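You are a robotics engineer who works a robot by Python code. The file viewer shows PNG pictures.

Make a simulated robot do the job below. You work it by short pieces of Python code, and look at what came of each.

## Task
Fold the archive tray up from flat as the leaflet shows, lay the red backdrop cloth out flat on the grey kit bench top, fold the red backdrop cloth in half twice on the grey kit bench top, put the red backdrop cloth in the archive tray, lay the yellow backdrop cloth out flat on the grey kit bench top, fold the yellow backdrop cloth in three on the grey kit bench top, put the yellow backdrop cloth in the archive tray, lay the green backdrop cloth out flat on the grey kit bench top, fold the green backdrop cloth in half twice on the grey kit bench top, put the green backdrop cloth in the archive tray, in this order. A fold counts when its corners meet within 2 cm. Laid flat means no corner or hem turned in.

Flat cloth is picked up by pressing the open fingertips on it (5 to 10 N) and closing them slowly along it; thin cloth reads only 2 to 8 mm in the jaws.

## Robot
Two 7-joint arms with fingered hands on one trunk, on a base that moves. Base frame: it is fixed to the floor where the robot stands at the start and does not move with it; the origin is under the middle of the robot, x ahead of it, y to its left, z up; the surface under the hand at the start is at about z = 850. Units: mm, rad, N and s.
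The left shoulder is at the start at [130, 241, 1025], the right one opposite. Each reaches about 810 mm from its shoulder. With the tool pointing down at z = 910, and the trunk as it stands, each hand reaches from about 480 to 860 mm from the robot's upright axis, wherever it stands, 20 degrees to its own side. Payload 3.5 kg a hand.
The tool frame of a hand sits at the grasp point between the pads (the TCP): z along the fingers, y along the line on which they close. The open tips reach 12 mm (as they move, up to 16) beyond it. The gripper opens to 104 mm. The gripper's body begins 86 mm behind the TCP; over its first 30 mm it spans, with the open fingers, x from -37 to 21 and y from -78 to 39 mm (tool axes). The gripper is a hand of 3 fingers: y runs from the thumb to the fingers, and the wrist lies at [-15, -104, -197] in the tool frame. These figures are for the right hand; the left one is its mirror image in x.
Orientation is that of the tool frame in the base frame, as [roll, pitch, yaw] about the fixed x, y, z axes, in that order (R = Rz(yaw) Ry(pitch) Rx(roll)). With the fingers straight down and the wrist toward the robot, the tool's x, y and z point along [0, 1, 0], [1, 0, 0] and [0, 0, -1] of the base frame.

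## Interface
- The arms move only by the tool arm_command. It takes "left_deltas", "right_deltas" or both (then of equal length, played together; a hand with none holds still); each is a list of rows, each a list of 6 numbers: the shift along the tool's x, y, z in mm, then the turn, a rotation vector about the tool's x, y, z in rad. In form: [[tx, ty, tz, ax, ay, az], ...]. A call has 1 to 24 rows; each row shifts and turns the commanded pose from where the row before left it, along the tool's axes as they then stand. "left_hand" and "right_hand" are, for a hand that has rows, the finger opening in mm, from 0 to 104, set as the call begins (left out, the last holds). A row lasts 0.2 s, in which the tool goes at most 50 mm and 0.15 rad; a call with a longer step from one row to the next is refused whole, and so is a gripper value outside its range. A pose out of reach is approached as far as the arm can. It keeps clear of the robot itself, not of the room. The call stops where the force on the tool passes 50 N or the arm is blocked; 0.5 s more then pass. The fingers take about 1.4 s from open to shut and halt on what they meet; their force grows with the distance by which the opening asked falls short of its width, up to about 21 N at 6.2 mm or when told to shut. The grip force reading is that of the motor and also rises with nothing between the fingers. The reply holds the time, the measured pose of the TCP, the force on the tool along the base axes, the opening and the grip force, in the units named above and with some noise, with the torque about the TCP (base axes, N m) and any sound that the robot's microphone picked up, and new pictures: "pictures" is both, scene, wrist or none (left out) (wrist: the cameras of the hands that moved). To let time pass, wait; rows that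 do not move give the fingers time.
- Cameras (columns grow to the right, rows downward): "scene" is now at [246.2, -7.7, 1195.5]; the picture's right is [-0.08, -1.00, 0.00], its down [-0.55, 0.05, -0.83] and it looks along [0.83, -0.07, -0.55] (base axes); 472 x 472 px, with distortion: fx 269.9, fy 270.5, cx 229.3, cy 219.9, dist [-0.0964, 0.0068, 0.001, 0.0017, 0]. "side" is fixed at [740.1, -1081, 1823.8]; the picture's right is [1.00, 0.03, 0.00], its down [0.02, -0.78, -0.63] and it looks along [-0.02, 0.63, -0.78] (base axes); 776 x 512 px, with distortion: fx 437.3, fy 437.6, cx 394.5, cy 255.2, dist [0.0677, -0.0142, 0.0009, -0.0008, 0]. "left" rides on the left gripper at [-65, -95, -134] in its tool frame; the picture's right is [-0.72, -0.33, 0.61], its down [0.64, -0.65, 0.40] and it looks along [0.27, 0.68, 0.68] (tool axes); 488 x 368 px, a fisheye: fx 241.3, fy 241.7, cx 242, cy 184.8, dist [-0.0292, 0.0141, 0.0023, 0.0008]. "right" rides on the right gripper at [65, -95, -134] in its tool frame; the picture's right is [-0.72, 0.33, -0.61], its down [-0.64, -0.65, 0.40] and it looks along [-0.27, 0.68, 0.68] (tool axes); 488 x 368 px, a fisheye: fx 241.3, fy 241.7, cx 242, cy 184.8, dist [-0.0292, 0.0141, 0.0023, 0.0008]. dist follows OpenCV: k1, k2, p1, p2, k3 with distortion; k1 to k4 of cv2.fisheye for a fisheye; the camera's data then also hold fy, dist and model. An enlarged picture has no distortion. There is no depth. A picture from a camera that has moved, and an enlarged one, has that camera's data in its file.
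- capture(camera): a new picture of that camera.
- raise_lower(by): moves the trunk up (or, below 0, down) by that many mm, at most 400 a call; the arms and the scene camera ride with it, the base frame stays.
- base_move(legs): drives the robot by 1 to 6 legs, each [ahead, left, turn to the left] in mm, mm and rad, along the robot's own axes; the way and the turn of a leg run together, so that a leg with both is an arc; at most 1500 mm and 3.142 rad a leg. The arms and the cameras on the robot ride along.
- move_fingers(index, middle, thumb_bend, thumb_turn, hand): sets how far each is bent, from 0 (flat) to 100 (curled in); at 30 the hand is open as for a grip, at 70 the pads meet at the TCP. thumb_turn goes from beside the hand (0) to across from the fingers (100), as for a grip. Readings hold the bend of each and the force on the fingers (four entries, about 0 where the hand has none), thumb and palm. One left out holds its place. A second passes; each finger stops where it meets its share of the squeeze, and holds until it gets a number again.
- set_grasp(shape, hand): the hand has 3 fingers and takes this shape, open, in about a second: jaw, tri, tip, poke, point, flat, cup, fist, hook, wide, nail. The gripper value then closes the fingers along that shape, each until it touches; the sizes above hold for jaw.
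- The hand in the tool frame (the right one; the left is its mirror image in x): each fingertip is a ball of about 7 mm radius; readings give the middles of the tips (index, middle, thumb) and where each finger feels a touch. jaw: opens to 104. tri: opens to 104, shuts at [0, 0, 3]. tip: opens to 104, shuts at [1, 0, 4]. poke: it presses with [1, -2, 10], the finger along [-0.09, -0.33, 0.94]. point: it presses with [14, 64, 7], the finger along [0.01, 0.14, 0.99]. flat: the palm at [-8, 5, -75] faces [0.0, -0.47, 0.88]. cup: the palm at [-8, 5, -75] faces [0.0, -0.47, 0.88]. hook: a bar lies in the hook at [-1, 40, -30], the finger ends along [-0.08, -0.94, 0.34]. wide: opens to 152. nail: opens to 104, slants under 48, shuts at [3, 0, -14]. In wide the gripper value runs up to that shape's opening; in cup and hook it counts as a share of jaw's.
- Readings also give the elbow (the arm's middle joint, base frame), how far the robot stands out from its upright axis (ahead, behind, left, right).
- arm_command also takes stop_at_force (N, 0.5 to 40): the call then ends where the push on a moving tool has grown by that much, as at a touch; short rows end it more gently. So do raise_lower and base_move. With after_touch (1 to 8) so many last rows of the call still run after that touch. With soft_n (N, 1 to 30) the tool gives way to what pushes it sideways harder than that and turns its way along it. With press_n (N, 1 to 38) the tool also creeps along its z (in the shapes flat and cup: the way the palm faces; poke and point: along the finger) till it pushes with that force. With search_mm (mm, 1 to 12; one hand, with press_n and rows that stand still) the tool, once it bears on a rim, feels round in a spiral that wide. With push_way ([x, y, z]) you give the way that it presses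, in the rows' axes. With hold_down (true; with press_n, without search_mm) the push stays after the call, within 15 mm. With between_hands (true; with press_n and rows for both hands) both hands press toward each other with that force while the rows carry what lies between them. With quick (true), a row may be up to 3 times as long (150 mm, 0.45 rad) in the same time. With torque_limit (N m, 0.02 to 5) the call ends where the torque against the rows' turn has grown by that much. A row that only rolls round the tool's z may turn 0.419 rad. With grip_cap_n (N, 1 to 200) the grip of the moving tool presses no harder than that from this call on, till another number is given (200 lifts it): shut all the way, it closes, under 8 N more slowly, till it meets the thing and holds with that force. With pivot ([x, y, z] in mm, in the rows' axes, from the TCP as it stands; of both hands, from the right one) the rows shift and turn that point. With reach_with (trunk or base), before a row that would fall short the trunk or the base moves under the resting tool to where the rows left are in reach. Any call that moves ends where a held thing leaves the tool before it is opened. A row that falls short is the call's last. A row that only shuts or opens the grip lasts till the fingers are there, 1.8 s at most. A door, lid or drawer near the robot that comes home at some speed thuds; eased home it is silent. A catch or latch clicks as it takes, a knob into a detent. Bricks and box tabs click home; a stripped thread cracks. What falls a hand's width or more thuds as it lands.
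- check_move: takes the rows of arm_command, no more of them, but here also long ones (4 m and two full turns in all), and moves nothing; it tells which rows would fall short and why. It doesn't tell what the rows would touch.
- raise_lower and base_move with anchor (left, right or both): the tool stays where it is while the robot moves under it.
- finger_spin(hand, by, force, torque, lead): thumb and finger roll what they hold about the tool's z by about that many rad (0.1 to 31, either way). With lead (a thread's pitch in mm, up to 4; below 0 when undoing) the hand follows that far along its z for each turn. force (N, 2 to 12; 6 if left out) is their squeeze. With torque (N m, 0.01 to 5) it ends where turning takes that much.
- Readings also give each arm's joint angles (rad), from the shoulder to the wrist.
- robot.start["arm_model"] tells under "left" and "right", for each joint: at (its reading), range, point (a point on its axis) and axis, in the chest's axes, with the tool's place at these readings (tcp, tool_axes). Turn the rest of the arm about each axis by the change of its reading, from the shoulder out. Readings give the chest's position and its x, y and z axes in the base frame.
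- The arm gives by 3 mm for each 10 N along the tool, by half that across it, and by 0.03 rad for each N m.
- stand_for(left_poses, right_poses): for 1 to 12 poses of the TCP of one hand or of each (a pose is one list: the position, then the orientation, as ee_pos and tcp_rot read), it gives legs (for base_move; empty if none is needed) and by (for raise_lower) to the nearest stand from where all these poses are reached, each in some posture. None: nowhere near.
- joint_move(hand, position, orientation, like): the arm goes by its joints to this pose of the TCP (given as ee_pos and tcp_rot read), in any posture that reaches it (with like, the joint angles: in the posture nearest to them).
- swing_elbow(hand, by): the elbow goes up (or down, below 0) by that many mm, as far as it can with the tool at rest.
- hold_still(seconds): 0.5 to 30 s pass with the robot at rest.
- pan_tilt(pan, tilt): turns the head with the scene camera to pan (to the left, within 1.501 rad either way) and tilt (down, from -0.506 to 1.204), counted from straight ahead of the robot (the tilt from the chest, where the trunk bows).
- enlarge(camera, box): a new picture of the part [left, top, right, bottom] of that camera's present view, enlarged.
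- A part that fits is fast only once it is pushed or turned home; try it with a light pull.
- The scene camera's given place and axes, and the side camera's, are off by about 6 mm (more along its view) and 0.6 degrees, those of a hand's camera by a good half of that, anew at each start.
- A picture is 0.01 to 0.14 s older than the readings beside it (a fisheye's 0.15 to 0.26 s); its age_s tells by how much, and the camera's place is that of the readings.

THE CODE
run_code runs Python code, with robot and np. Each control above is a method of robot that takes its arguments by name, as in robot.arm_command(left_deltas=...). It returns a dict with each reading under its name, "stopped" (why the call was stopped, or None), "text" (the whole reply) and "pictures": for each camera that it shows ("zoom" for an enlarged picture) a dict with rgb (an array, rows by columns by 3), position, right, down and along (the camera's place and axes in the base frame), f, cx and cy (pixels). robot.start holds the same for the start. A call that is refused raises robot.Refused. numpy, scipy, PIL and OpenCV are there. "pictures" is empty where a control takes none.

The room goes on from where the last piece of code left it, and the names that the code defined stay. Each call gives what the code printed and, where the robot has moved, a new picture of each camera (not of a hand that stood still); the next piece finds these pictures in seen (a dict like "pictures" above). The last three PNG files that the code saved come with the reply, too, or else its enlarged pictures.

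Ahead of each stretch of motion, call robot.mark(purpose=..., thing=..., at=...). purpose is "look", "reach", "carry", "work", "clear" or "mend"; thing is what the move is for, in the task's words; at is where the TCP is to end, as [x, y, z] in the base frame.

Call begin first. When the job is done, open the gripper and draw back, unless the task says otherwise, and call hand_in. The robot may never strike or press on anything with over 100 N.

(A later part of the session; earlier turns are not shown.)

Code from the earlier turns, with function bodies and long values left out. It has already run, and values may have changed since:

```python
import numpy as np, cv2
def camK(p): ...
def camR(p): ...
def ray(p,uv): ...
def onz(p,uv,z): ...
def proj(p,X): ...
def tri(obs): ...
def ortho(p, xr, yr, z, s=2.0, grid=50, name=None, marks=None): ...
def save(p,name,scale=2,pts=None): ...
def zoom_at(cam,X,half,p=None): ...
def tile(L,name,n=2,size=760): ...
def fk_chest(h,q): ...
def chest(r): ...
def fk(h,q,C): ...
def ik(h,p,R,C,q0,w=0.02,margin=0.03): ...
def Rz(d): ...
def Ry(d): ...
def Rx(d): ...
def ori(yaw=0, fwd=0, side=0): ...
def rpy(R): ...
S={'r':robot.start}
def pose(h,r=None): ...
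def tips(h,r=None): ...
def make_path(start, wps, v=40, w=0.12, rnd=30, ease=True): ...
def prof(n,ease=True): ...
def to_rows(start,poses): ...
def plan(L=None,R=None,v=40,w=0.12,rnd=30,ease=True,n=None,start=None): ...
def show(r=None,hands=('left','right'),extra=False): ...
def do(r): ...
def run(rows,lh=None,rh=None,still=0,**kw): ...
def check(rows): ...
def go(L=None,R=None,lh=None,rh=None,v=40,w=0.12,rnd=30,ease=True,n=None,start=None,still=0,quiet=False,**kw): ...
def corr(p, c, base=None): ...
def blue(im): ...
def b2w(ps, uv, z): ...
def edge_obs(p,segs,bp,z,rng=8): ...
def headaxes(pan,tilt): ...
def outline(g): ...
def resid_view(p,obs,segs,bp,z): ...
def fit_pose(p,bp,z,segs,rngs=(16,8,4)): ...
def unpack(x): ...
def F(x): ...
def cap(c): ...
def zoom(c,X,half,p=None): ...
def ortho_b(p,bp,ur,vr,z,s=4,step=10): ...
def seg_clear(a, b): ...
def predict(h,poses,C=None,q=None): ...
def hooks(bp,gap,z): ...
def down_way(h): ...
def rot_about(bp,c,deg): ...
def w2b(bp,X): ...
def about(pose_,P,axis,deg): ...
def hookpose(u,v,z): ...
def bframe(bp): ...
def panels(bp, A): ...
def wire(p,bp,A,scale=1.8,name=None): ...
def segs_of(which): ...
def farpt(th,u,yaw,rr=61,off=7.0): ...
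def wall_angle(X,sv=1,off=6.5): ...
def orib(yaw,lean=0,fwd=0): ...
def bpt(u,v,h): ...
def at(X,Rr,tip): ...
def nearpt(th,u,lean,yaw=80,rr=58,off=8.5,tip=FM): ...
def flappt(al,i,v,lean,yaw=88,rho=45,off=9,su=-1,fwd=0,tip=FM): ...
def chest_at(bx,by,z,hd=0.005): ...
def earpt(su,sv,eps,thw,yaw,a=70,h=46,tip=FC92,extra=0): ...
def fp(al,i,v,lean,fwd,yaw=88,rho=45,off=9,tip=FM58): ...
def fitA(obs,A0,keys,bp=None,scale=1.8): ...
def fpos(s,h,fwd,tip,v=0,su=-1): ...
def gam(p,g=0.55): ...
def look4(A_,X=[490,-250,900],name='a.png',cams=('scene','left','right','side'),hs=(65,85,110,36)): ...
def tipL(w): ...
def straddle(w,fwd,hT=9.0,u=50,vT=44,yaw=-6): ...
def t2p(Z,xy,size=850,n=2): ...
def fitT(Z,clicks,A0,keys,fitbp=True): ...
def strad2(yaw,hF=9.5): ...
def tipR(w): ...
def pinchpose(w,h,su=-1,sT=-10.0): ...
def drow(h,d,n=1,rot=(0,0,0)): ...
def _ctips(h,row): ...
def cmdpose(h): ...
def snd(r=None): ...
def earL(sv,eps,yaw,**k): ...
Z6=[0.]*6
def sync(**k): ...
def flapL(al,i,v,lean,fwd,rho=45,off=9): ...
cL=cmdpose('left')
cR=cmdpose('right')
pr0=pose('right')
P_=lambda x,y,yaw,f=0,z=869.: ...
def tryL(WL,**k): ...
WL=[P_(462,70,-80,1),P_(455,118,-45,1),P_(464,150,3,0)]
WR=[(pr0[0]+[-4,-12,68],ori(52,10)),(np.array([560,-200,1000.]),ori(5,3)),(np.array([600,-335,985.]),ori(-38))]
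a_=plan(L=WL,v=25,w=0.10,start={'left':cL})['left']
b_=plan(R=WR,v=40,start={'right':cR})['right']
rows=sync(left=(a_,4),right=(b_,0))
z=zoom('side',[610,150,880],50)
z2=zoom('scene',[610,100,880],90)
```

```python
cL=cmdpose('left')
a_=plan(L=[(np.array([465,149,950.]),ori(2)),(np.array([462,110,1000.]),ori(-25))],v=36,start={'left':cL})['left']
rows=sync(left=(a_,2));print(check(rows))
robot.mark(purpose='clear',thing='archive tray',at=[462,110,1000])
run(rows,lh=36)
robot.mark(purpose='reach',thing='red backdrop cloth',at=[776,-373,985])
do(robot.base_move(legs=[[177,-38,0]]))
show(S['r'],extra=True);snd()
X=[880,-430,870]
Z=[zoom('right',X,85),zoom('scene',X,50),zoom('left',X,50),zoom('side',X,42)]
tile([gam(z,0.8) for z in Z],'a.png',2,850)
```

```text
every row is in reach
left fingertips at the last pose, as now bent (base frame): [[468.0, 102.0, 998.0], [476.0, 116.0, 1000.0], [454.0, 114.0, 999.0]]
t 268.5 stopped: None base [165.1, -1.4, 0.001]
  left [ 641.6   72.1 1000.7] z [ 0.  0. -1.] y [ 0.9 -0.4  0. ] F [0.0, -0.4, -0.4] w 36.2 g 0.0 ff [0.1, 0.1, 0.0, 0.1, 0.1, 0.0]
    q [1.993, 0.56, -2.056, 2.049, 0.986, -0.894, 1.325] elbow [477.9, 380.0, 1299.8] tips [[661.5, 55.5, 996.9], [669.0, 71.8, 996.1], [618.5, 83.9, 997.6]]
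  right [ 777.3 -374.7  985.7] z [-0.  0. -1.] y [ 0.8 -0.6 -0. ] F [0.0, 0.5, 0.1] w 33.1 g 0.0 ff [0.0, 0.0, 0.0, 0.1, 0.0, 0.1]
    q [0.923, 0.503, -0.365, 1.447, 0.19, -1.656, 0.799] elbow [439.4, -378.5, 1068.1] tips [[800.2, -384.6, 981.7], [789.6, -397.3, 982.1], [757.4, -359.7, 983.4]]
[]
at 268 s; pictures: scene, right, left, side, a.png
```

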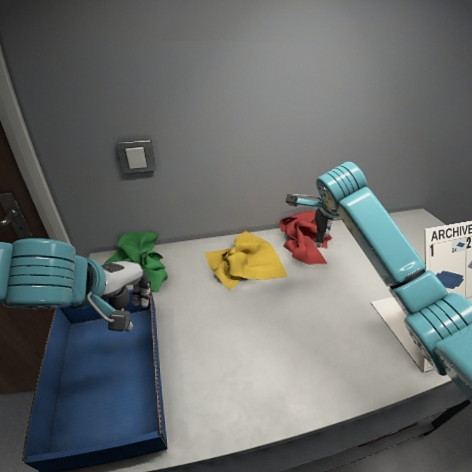

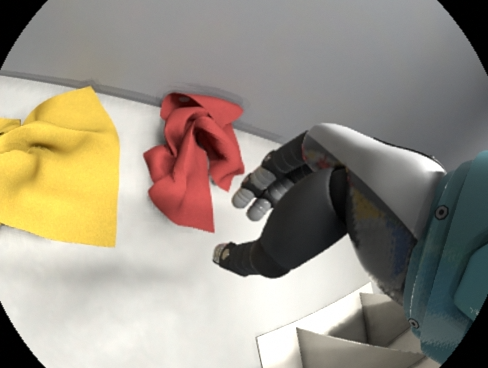

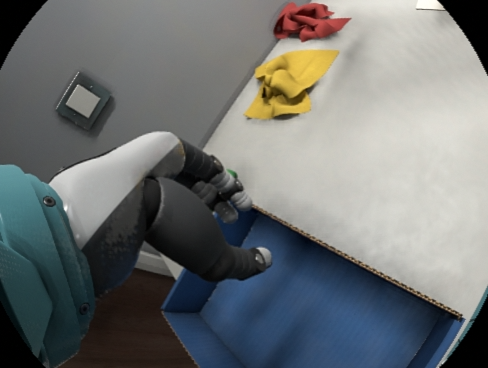

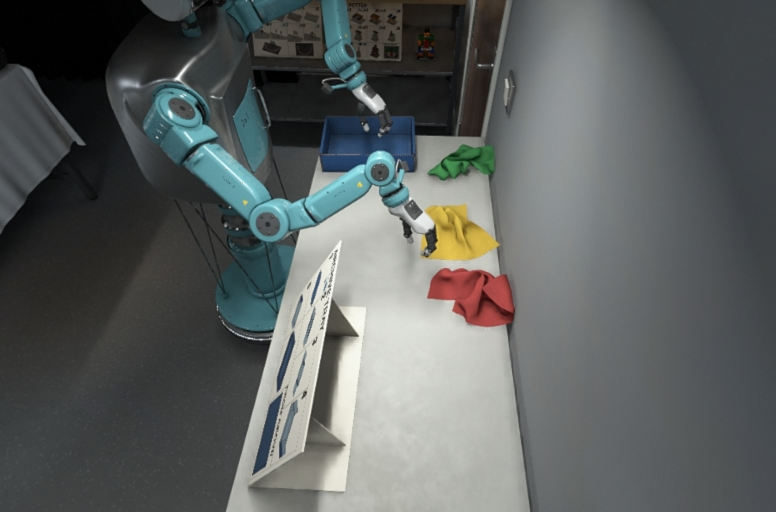

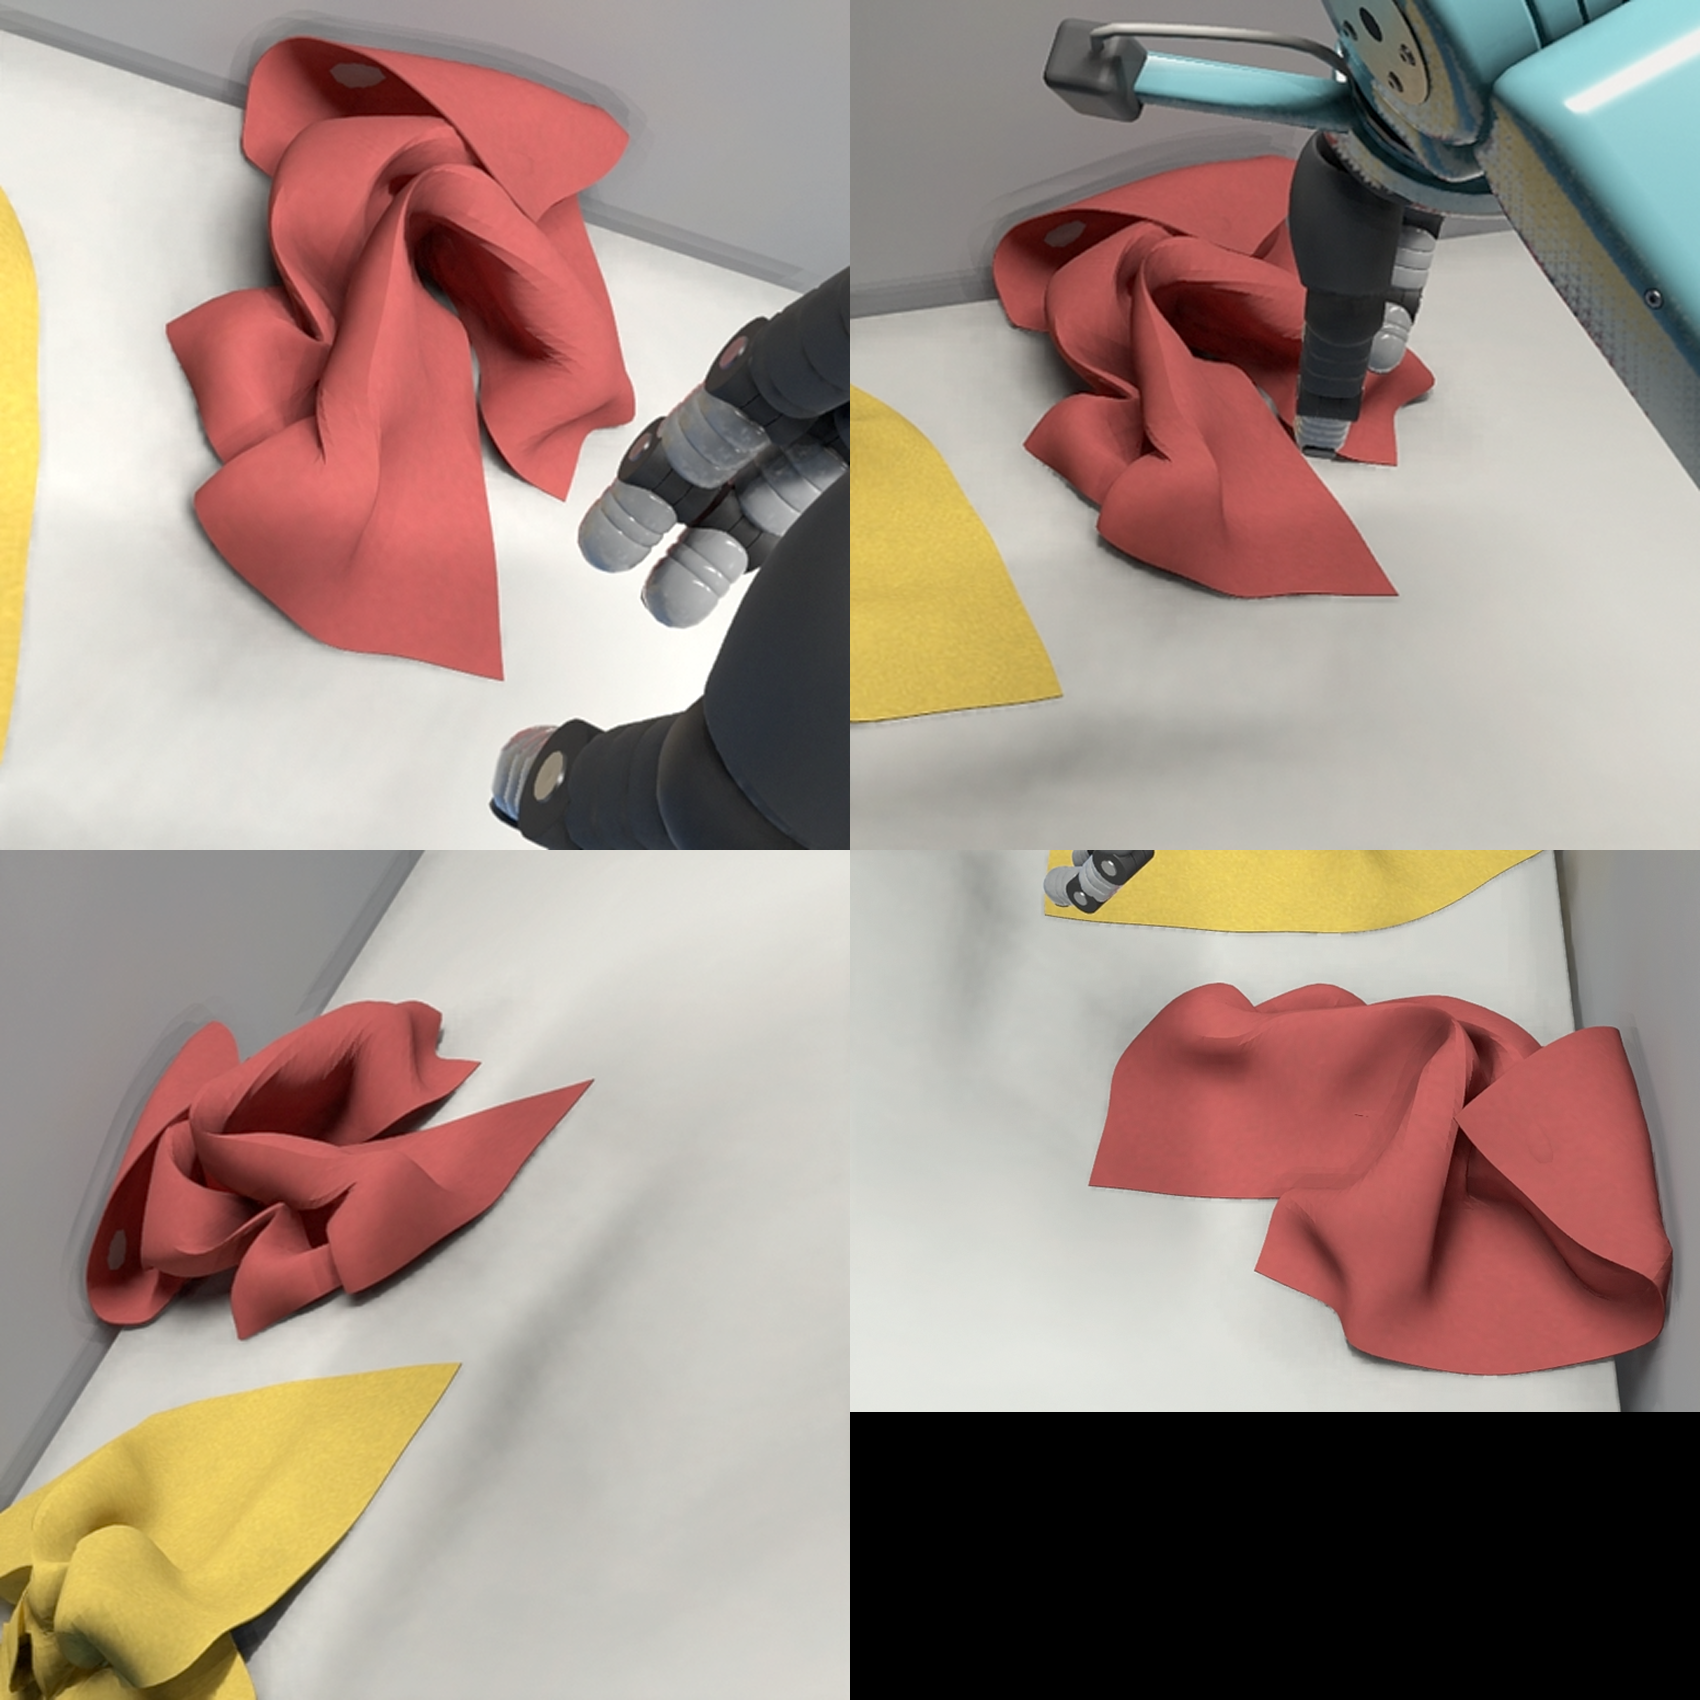

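```python
def T(Z,pts,size=850,n=2,rowh=None):
    obs=[]
    for x,y in pts:
        i=int(y//(rowh or size))*n+int(x//size);z=Z[i];k=z['rgb'].shape[1]/size
        obs.append((z,((x%size+.5)*k-.5,(y%(rowh or size)+.5)*k-.5)))
    X,e=tri(obs);print(np.round(X,1),np.round(e,1),[onz(p_,uv,851)[0][:2].round(1).tolist() for p_,uv in obs]);return X
rA=T(Z,[(503,680),(1398,595),(594,1079),(1089,1186)])
rB=T(Z,[(566,501),(1396,465),(481,1062),(1254,1270)])
rD=T(Z,[(166,326),(1024,446),(242,1339)])
gA=(np.r_[rA[:2]+[30,22],866.],ori(-25,1.5))
W=[(gA[0]+[-8,6,45],ori(-27,1.5)),gA]
predict('right',W)
rows=plan(R=W,v=34,start={'right':cmdpose('right')});print(check(rows))
```

```text
[ 806.8 -443.6  849. ] [0.8 0.5 0.6 0.4] [[806.6, -443.2], [804.3, -441.9], [805.0, -439.5], [806.4, -444.6]]
[ 870.  -480.8  849.4] [1.1 0.4 0.8 0.3] [[869.5, -480.8], [867.7, -479.0], [867.9, -476.4], [869.6, -481.5]]
[ 916.4 -348.2  847. ] [0.2 0.3 0.1] [[913.9, -347.2], [912.2, -345.6], [911.1, -342.9]]
right [ 828.8 -415.6  911. ] err 0.0 0.0 q [0.96, 0.48, -0.38, 1.01, 0.28, -1.18, 0.54] elbow [ 446.2 -371.9 1074.5] wrist [ 724.2 -379.3 1105.4] leaflet 99
right [ 836.8 -421.6  866. ] err 0.0 0.0 q [0.98, 0.44, -0.39, 0.8, 0.29, -0.99, 0.47] elbow [ 453.1 -360.  1075. ] wrist [ 731.  -389.  1060.4] leaflet 101
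every row is in reach
right fingertips at the last pose, as now bent (base frame): [[861.0, -426.0, 863.0], [854.0, -441.0, 863.0], [814.0, -411.0, 863.0]]
at 268 s; pictures: scene, side
```

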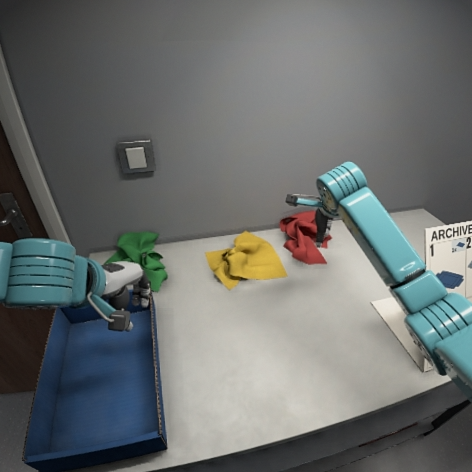

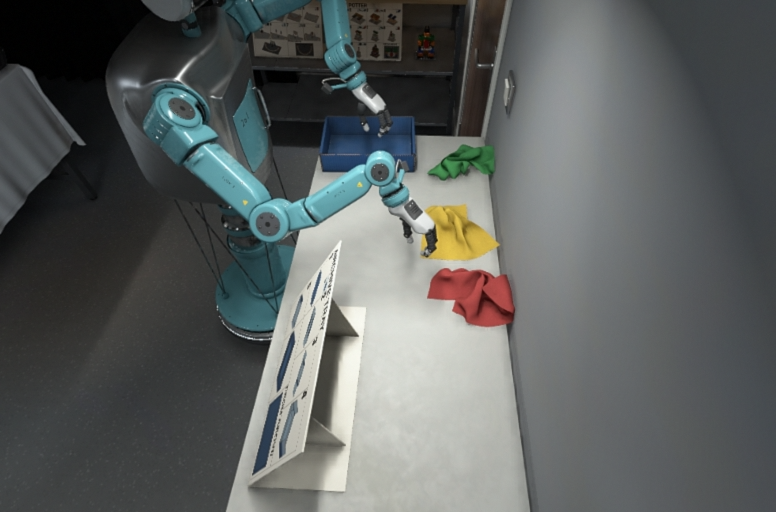

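```python
robot.mark(purpose='reach',thing='red backdrop cloth',at=[837,-422,861])
run(rows,rh=28)
do(robot.arm_command(right_deltas=[Z6]*3,press_n=6));show(S['r'],extra=True)
z0=zoom('right',pose('right')[0],50)
do(robot.arm_command(right_deltas=[Z6]*5,right_hand=0,press_n=6));show(S['r'],extra=True)
X=pose('right')[0]
Z=[z0,zoom('right',X,50),zoom('scene',X,25),zoom('side',X,20)]
tile([gam(z,0.8) for z in Z],'a.png',2,850)
```

```text
t 271.1 stopped: None base [165.2, -0.0, -0.0]
  left [ 642.1   72.5 1000.9] z [ 0.  0. -1.] y [ 0.9 -0.4  0. ] F [-0.1, -0.7, -0.3] w 36.2 g 0.0 ff [0.1, 0.0, 0.1, 0.1, 0.0, 0.1]
    q [1.993, 0.56, -2.056, 2.049, 0.986, -0.894, 1.325] elbow [477.9, 380.0, 1299.8] tips [[662.0, 55.9, 997.1], [669.5, 72.2, 996.3], [619.0, 84.3, 997.8]]
  right [ 836.3 -421.7  863.2] z [ 0. -0. -1.] y [ 0.9 -0.4  0. ] F [-0.7, -0.5, 4.1] w 26.6 g 0.1 ff [0.0, 0.1, 0.0, 0.0, 0.0, 0.0]
    q [0.984, 0.435, -0.387, 0.784, 0.283, -0.976, 0.471] elbow [452.2, -361.3, 1076.4] tips [[858.0, -425.7, 859.6], [850.9, -440.8, 859.8], [816.4, -412.7, 860.1]]
   left_mean force : [-0.14, 0.23, -0.24]
   right_mean force : [-0.18, 0.47, 1.66]
   right joints allow a turn about the tool's z of : [0.524, -0.524]
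t 272.7 stopped: None base [165.3, -0.0, -0.0]
  left [ 642.    72.7 1000.9] z [ 0.  0. -1.] y [ 0.9 -0.4  0. ] F [0.5, -0.7, -0.2] w 36.2 g 0.0 ff [0.1, 0.0, 0.0, 0.1, 0.0, 0.0]
    q [1.993, 0.56, -2.056, 2.049, 0.986, -0.894, 1.325] elbow [477.9, 380.0, 1299.8] tips [[661.9, 56.1, 997.1], [669.4, 72.4, 996.3], [618.9, 84.5, 997.8]]
  right [ 836.  -420.6  862.8] z [ 0. -0. -1.] y [ 0.9 -0.4  0. ] F [-1.9, 1.4, 6.0] w 0.0 g 18.5 ff [0.0, 0.0, 0.0, 0.0, 0.0, 0.0]
    q [0.984, 0.435, -0.387, 0.784, 0.284, -0.976, 0.469] elbow [452.2, -361.3, 1076.4] tips [[841.7, -415.4, 858.9], [832.4, -431.4, 858.3], [831.3, -418.1, 858.5]]
   left_mean force : [-0.04, 0.01, 0.09]
   right_mean force : [-1.58, 0.6, 5.95]
   right joints allow a turn about the tool's z of : [0.524, -0.524]
at 273 s; pictures: scene, right, side, a.png
```

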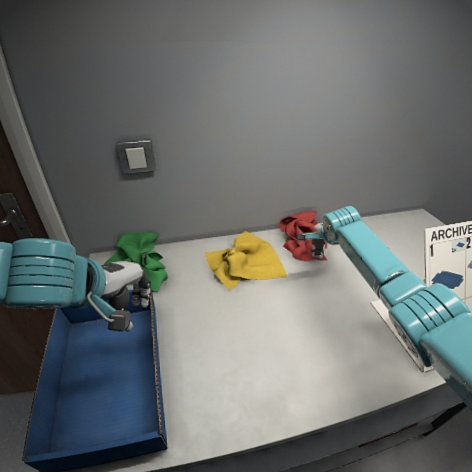

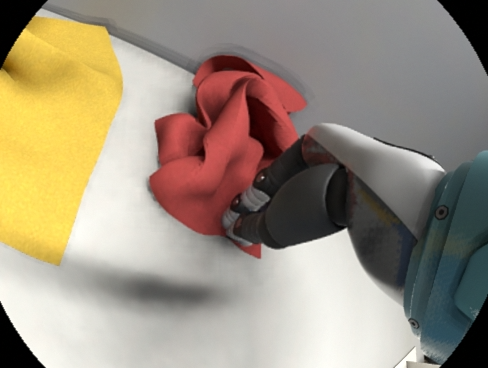

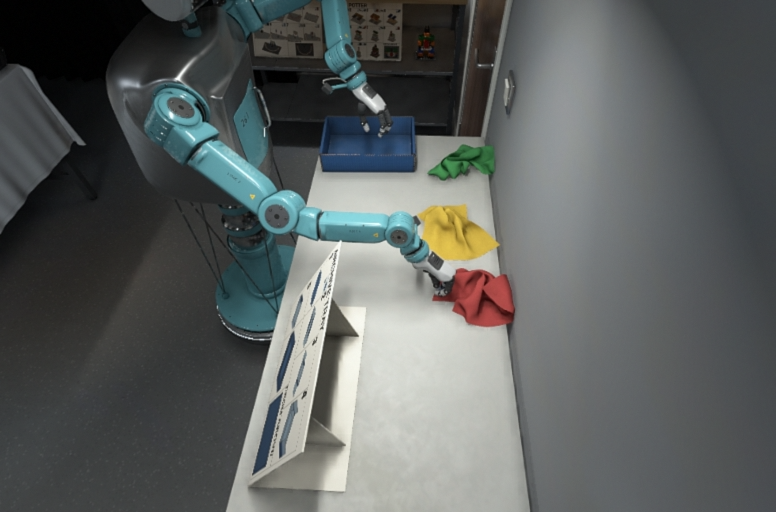

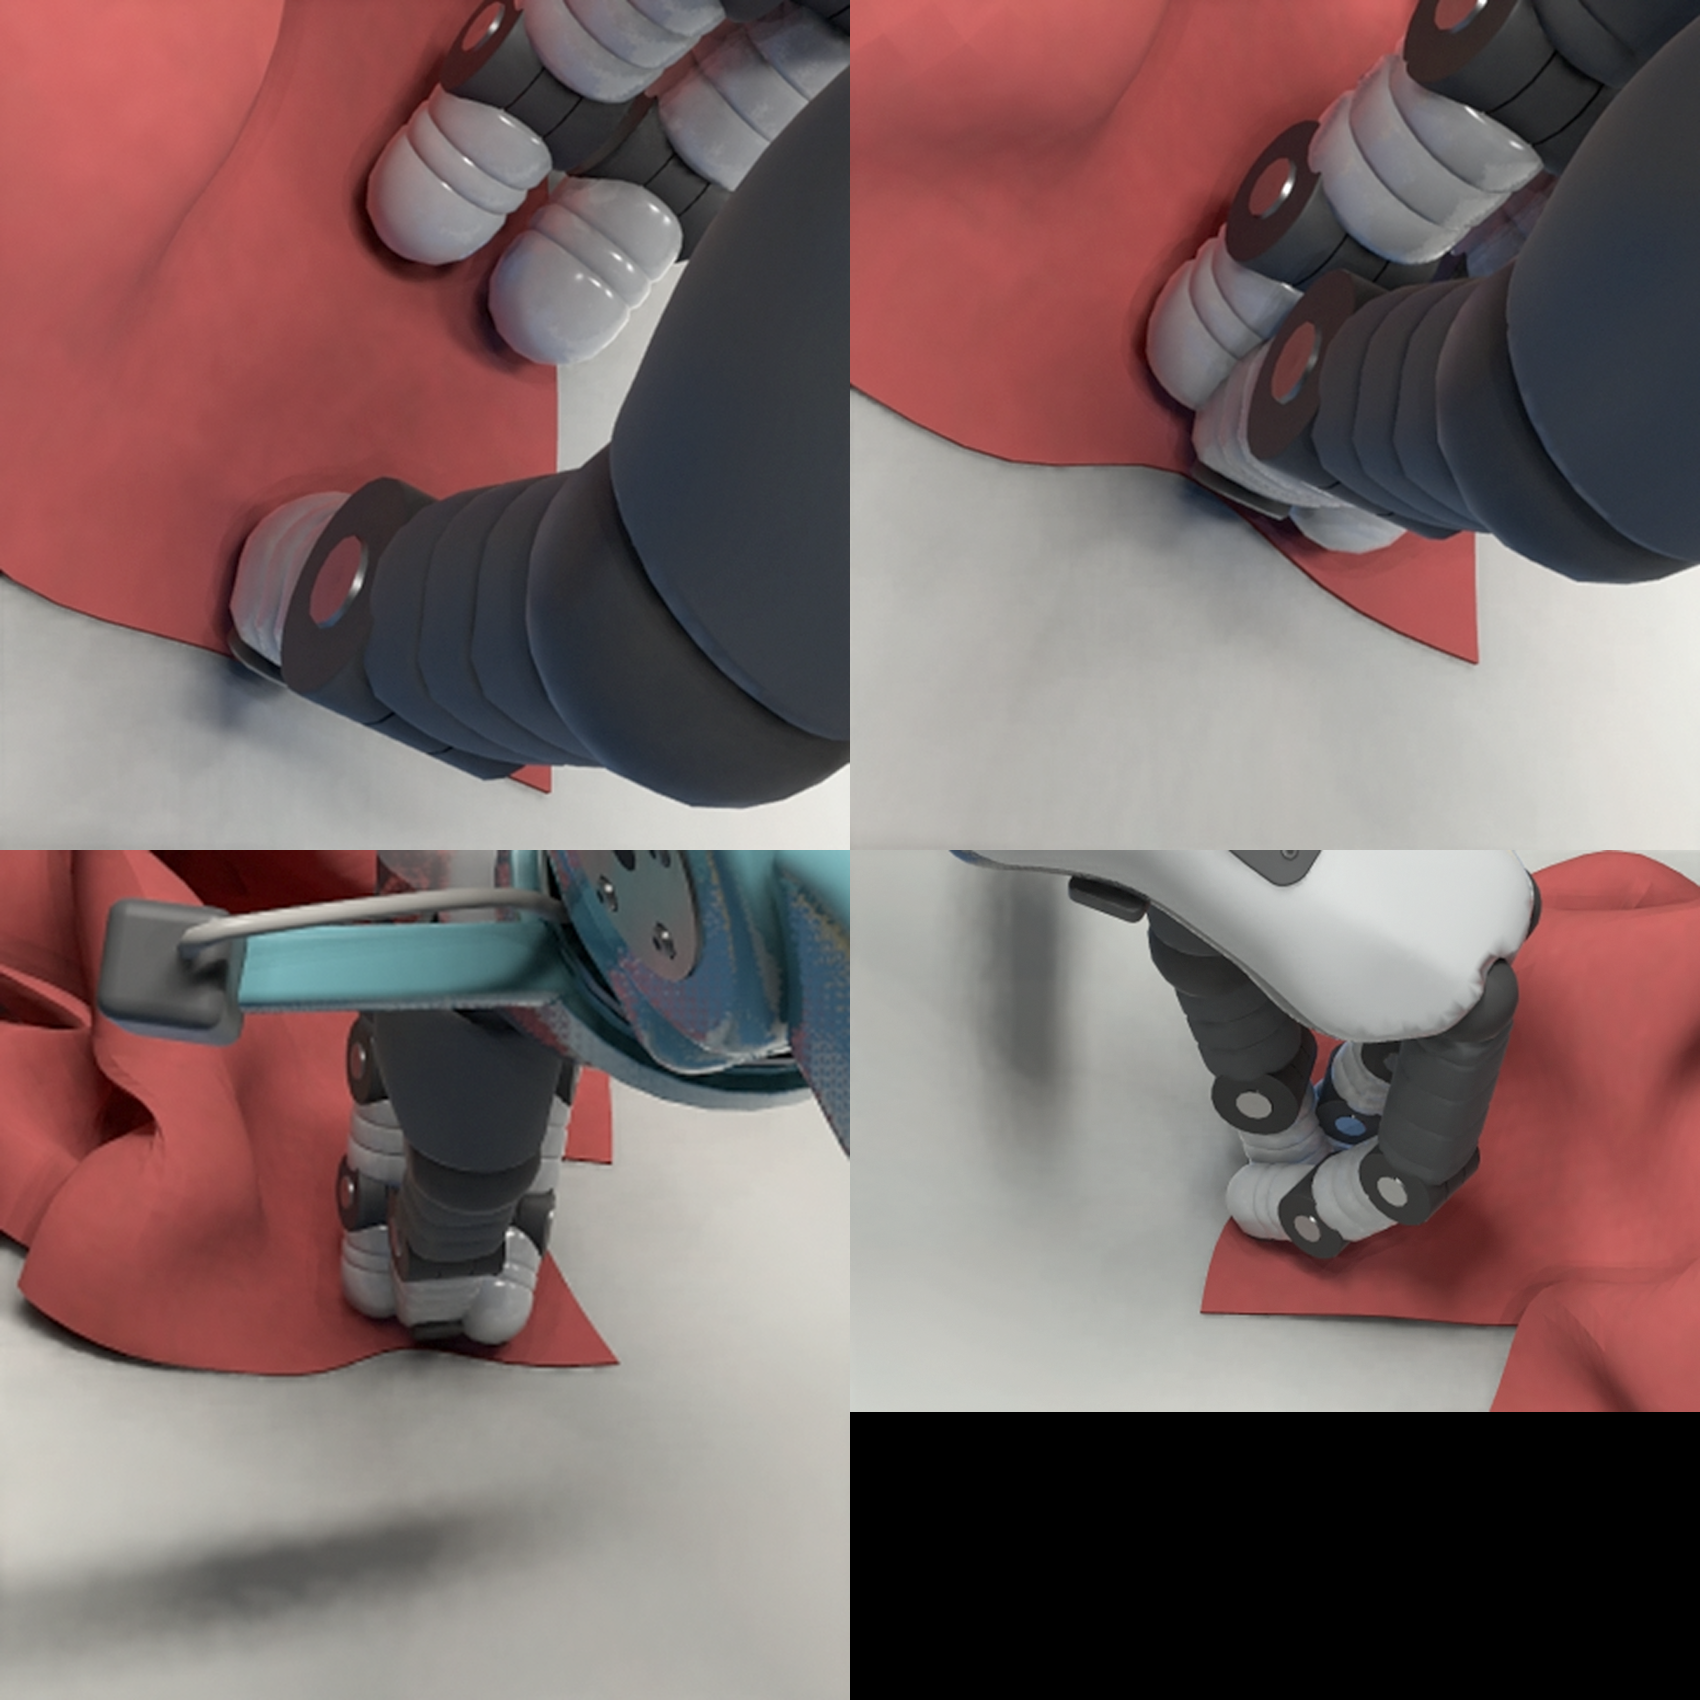

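```python
robot.mark(purpose='carry',thing='red backdrop cloth',at=[530,-330,900])
p_,R_=pose('right')
go(R=[(p_+[-6,2,25],R_),(np.array([760,-402,915.]),ori(-22,1.5))],v=22,start={'right':cmdpose('right')})
X=pose('right')[0]
Z=[zoom('right',X,80),zoom('side',X+[40,0,-20],36)]
tile([gam(z,0.8) for z in Z],'a.png',2,850)
```

```text
t 275.1 stopped: None base [165.3, -0.0, -0.0]
  right [ 760.8 -399.9  916.1] z [ 0. -0. -1.] y [ 0.9 -0.4  0. ] F [0.7, -0.8, -0.5] w 0.0 g 20.8 ff [0.1, 0.0, 0.1, 0.0, 0.1, 0.0]
   right joints allow a turn about the tool's z of : [1.571, -1.396]
at 278 s; pictures: scene, right, side, a.png
```

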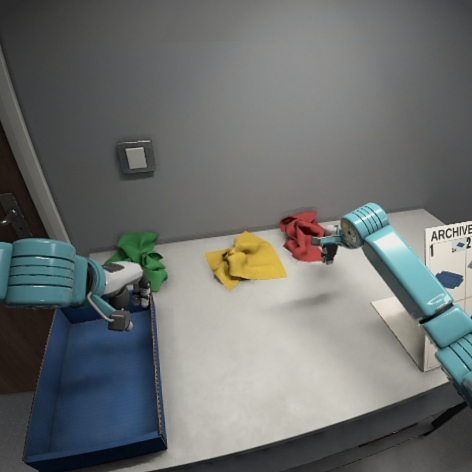

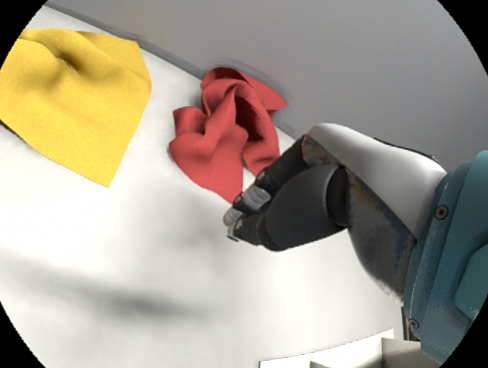

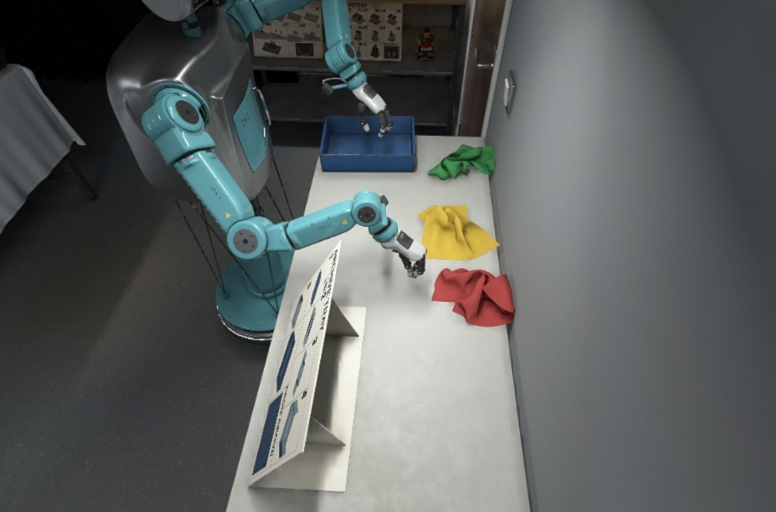

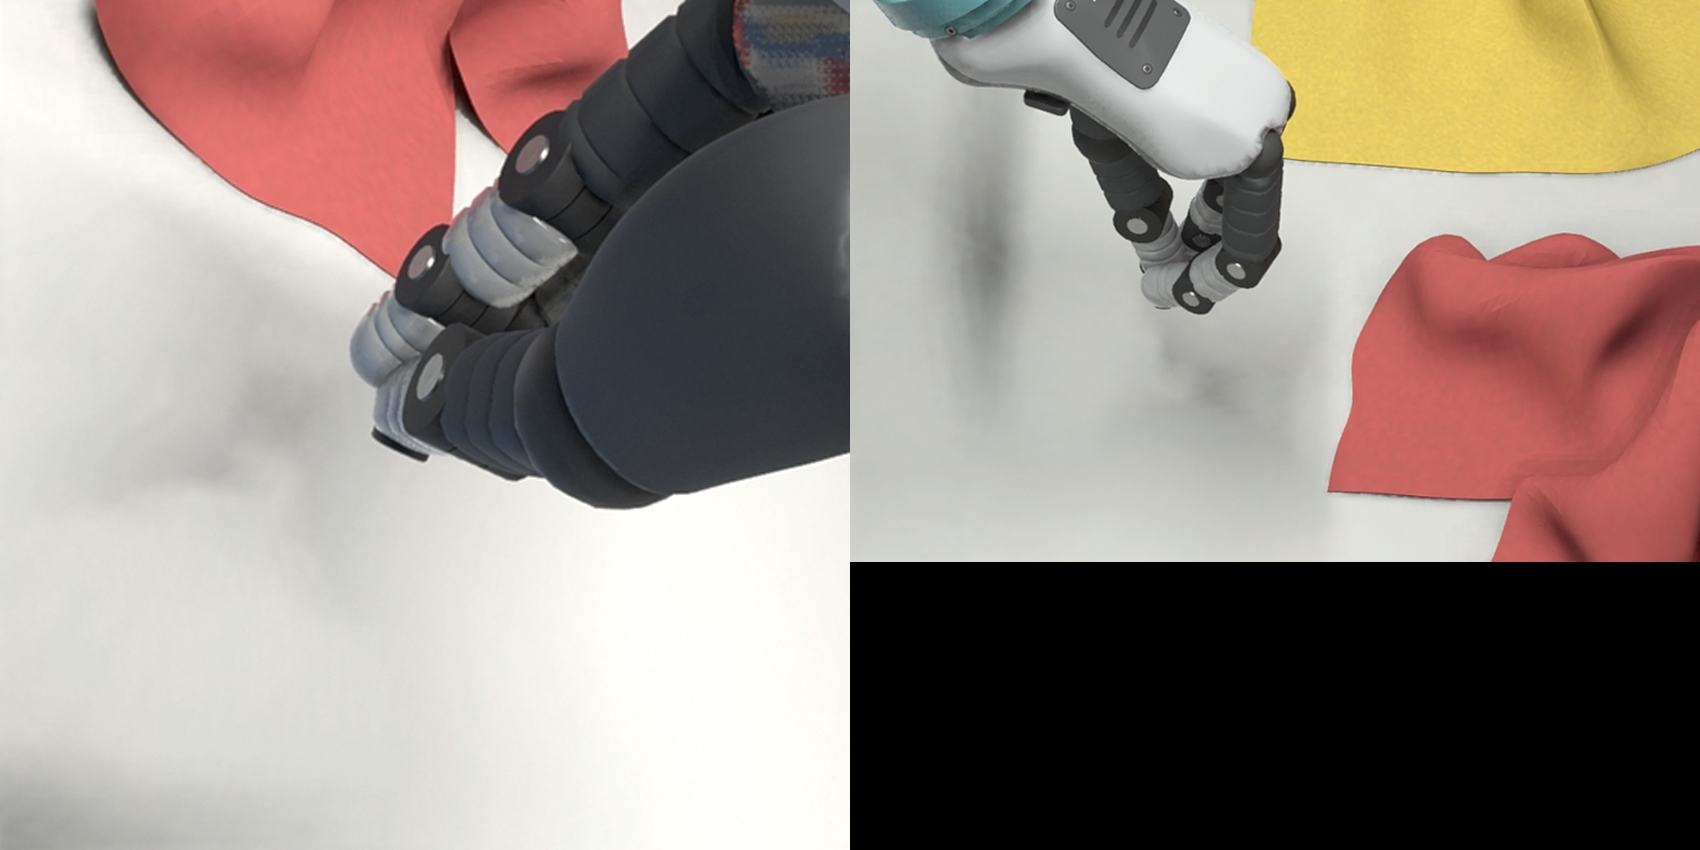

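```python
z=zoom('side',[860,-420,851],26)
ortho(z,(790,960),(-500,-330),851,5,10,'b.png')
W=[(np.array([858,-421,866.]),ori(-8,1.3))];predict('right',W)
```

```text
right [ 858. -421.  866.] err 0.3 0.001 q [1.19, 0.37, -0.29, 0.37, 0.52, -0.78, -0.15] elbow [ 485.8 -342.6 1121.6] wrist [ 747.5 -420.5 1060.8] leaflet 95
at 280 s; pictures: b.png
```

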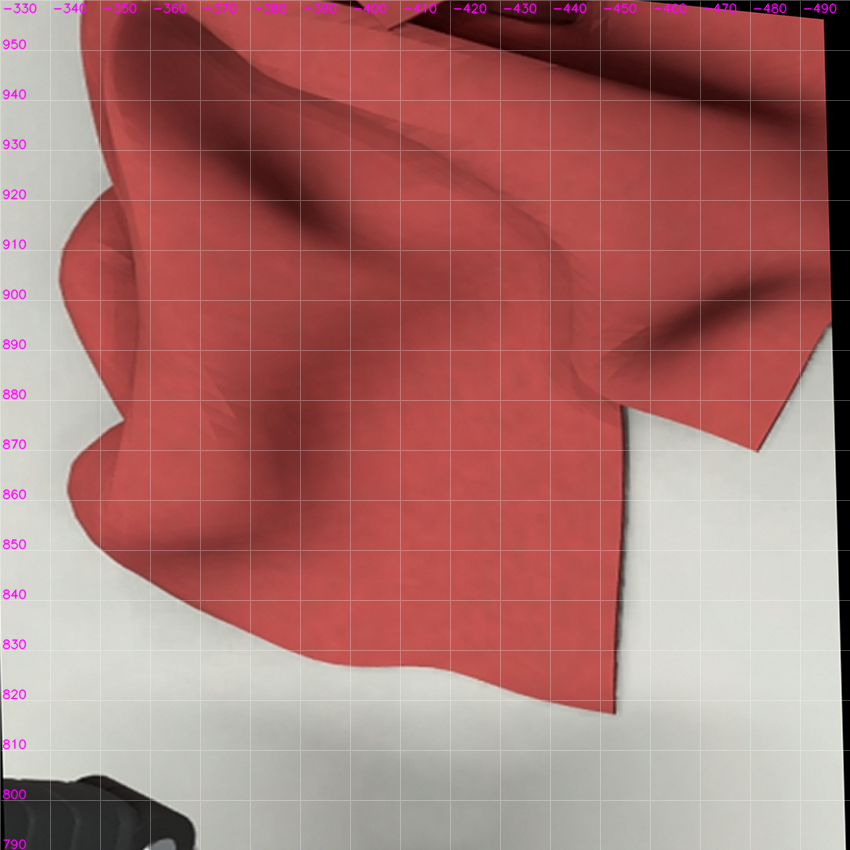

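```python
robot.mark(purpose='mend',thing='red backdrop cloth',at=[867,-421,862])
do(robot.raise_lower(by=-70,anchor='both'))
gA=(np.array([867,-421,866.5]),ori(-6,0.5))
W=[(gA[0]+[-25,4,40],ori(-10,0.5)),gA];predict('right',W)
rows=plan(R=W,v=28,start={'right':cmdpose('right')});print(check(rows))
run(rows,rh=60,still=1)
do(robot.arm_command(right_deltas=[Z6]*5,press_n=8));show(S['r'],('right',),extra=True)
def bal(h):
    r_=S['r'];Rr=pose(h)[1];tq=Rr.T@np.array(r_[h+'_wrist_torque']);F=Rr.T@np.array(r_.get(h+'_mean force',r_[h+'_contact_force']))
    print(h,'tool torque',np.round(tq,3).tolist(),'tool force',np.round(F,2).tolist())
bal('right')
X=pose('right')[0]
Z=[zoom('right',X,70),zoom('side',X,20)]
tile([gam(z,0.8) for z in Z],'a.png',2,850)
```

```text
right [ 842.  -417.   906.5] err 0.0 0.0 q [1.08, 0.56, -0.32, 1.1, 0.53, -1.28, 0.16] elbow [ 465.9 -394.1 1027.7] wrist [ 734.7 -413.4 1102.8] leaflet 73
right [ 867.  -421.   866.5] err 0.0 0.0 q [1.17, 0.49, -0.33, 0.78, 0.56, -1.08, -0.03] elbow [ 485.5 -373.9 1040.9] wrist [ 759.8 -424.9 1062.8] leaflet 84
every row is in reach
right fingertips at the last pose, as now bent (base frame): [[865.0, -414.0, 864.0], [870.0, -434.0, 862.0], [873.0, -423.0, 867.0]]
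t 288.5 stopped: None base [165.3, -0.0, -0.0]
  right [ 868.3 -420.8  863.1] z [ 0. -0. -1.] y [ 1.  -0.1  0. ] F [1.0, 0.1, 8.4] w 60.4 g 0.1 ff [0.0, 0.0, 0.1, 0.0, 0.0, 0.1]
    q [1.173, 0.489, -0.356, 0.754, 0.583, -1.059, -0.035] elbow [485.2, -373.1, 1042.2] tips [[906.0, -420.1, 860.0], [903.2, -435.7, 859.6], [830.7, -416.6, 860.3]]
   left_mean force : [0.06, 0.07, -0.11]
   right_mean force : [0.37, -0.34, 5.94]
   right joints allow a turn about the tool's z of : [1.047, -0.349]
right tool torque [0.236, 0.047, -0.01] tool force [-0.31, 0.48, -5.93]
at 288 s; pictures: scene, right, side, a.png
```

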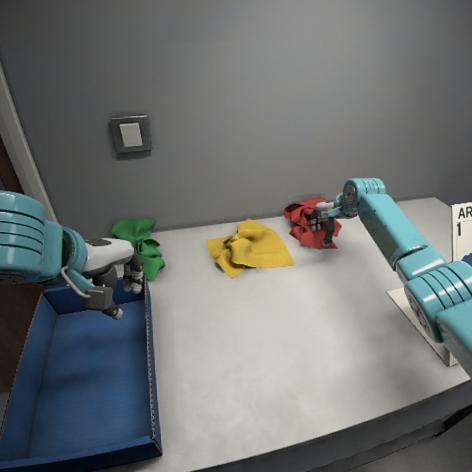

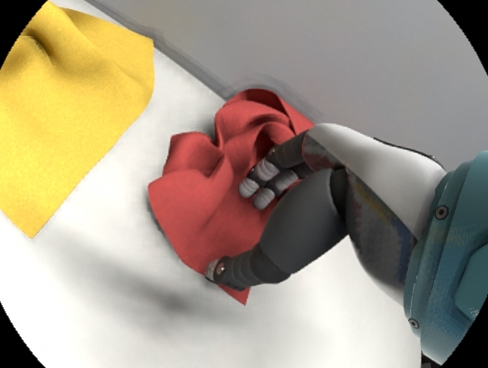

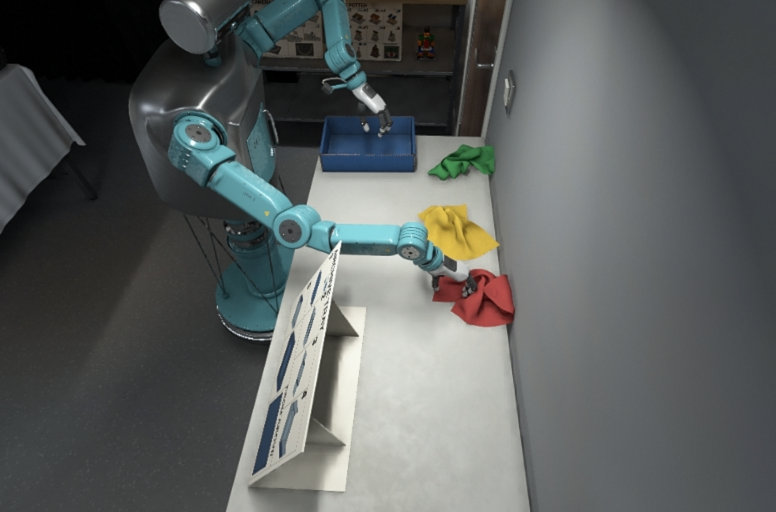

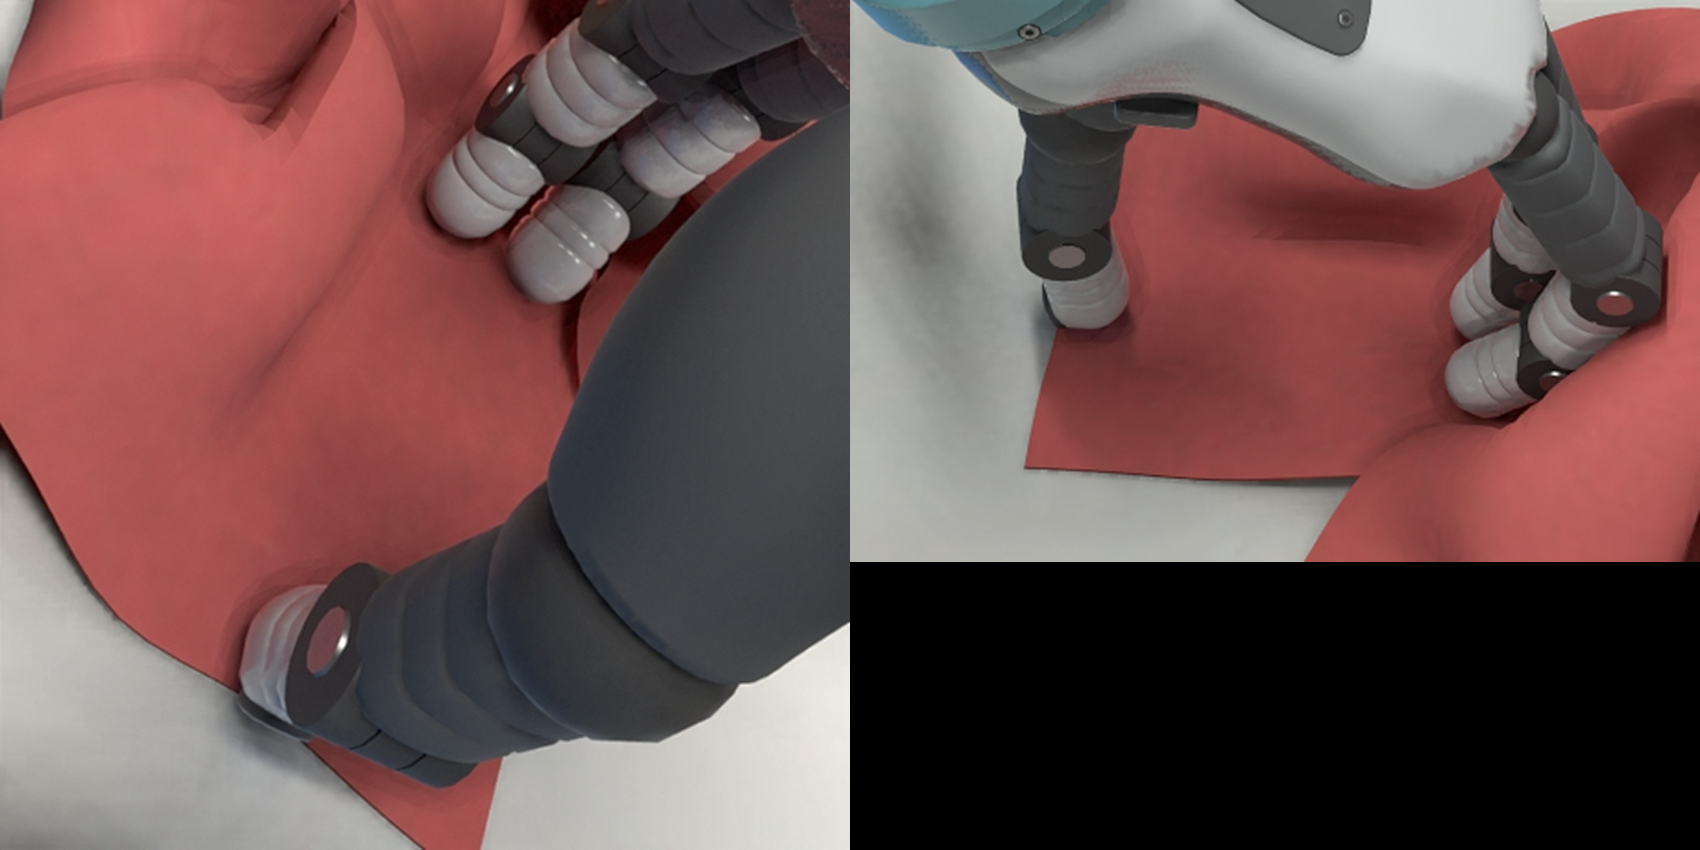

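```python
do(robot.arm_command(right_deltas=[[0,0,0,0.022,0,0],Z6,Z6],press_n=8));bal('right');print(S['r']['right_contact_force'],S['r']['right_tcp_rot'],pose('right')[1].round(3).tolist())
```

```text
right tool torque [-0.15, 0.005, 0.039] tool force [-0.68, -0.25, -8.15]
[0.3, -0.3, 9.2] [3.134, -0.004, 1.472] [[0.099, 0.995, 0.008], [0.995, -0.099, 0.003], [0.004, 0.008, -1.0]]
at 290 s; pictures: scene, right, side
```

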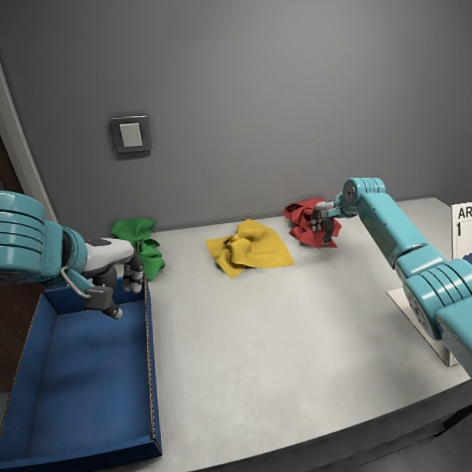

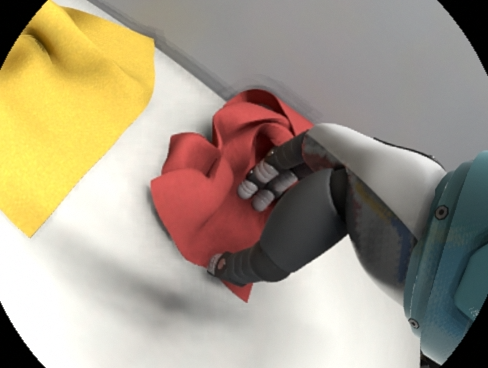

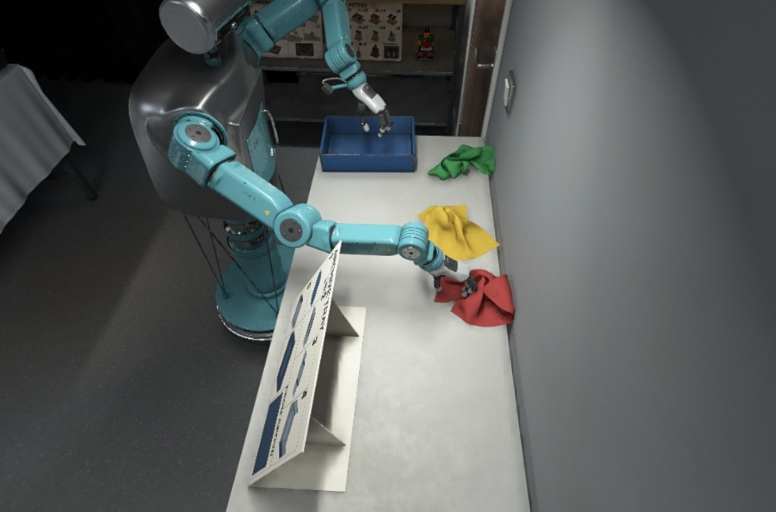

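```python
t0=S['r']['t']
do(robot.arm_command(right_deltas=[[0,0,0,-0.007,0,0]]+[Z6]*5,right_hand=30,grip_cap_n=3,press_n=8));show(S['r'],('right',),extra=True);bal('right')
X=pose('right')[0]
Z=[zoom('right',X,70),zoom('side',X,20)]
tile([gam(z,0.8) for z in Z],'a.png',2,850)
```

```text
t 291.7 stopped: None base [165.3, -0.0, -0.0]
  right [ 868.5 -421.1  862. ] z [ 0.  0. -1.] y [ 1.  -0.1  0. ] F [2.5, -0.5, 8.0] w 41.5 g 3.0 ff [0.1, 0.0, 0.0, 0.1, 0.1, 0.2]
    q [1.185, 0.483, -0.356, 0.731, 0.586, -1.058, -0.044] elbow [488.4, -372.4, 1042.8] tips [[897.8, -418.0, 857.6], [894.3, -435.6, 858.7], [840.5, -419.0, 859.3]]
   left_mean force : [0.1, -0.03, -0.22]
   right_mean force : [0.88, -0.18, 7.81]
   right joints allow a turn about the tool's z of : [0.873, -0.349]
right tool torque [-0.148, 0.025, 0.01] tool force [-0.08, 0.93, -7.81]
at 292 s; pictures: scene, right, side, a.png
```

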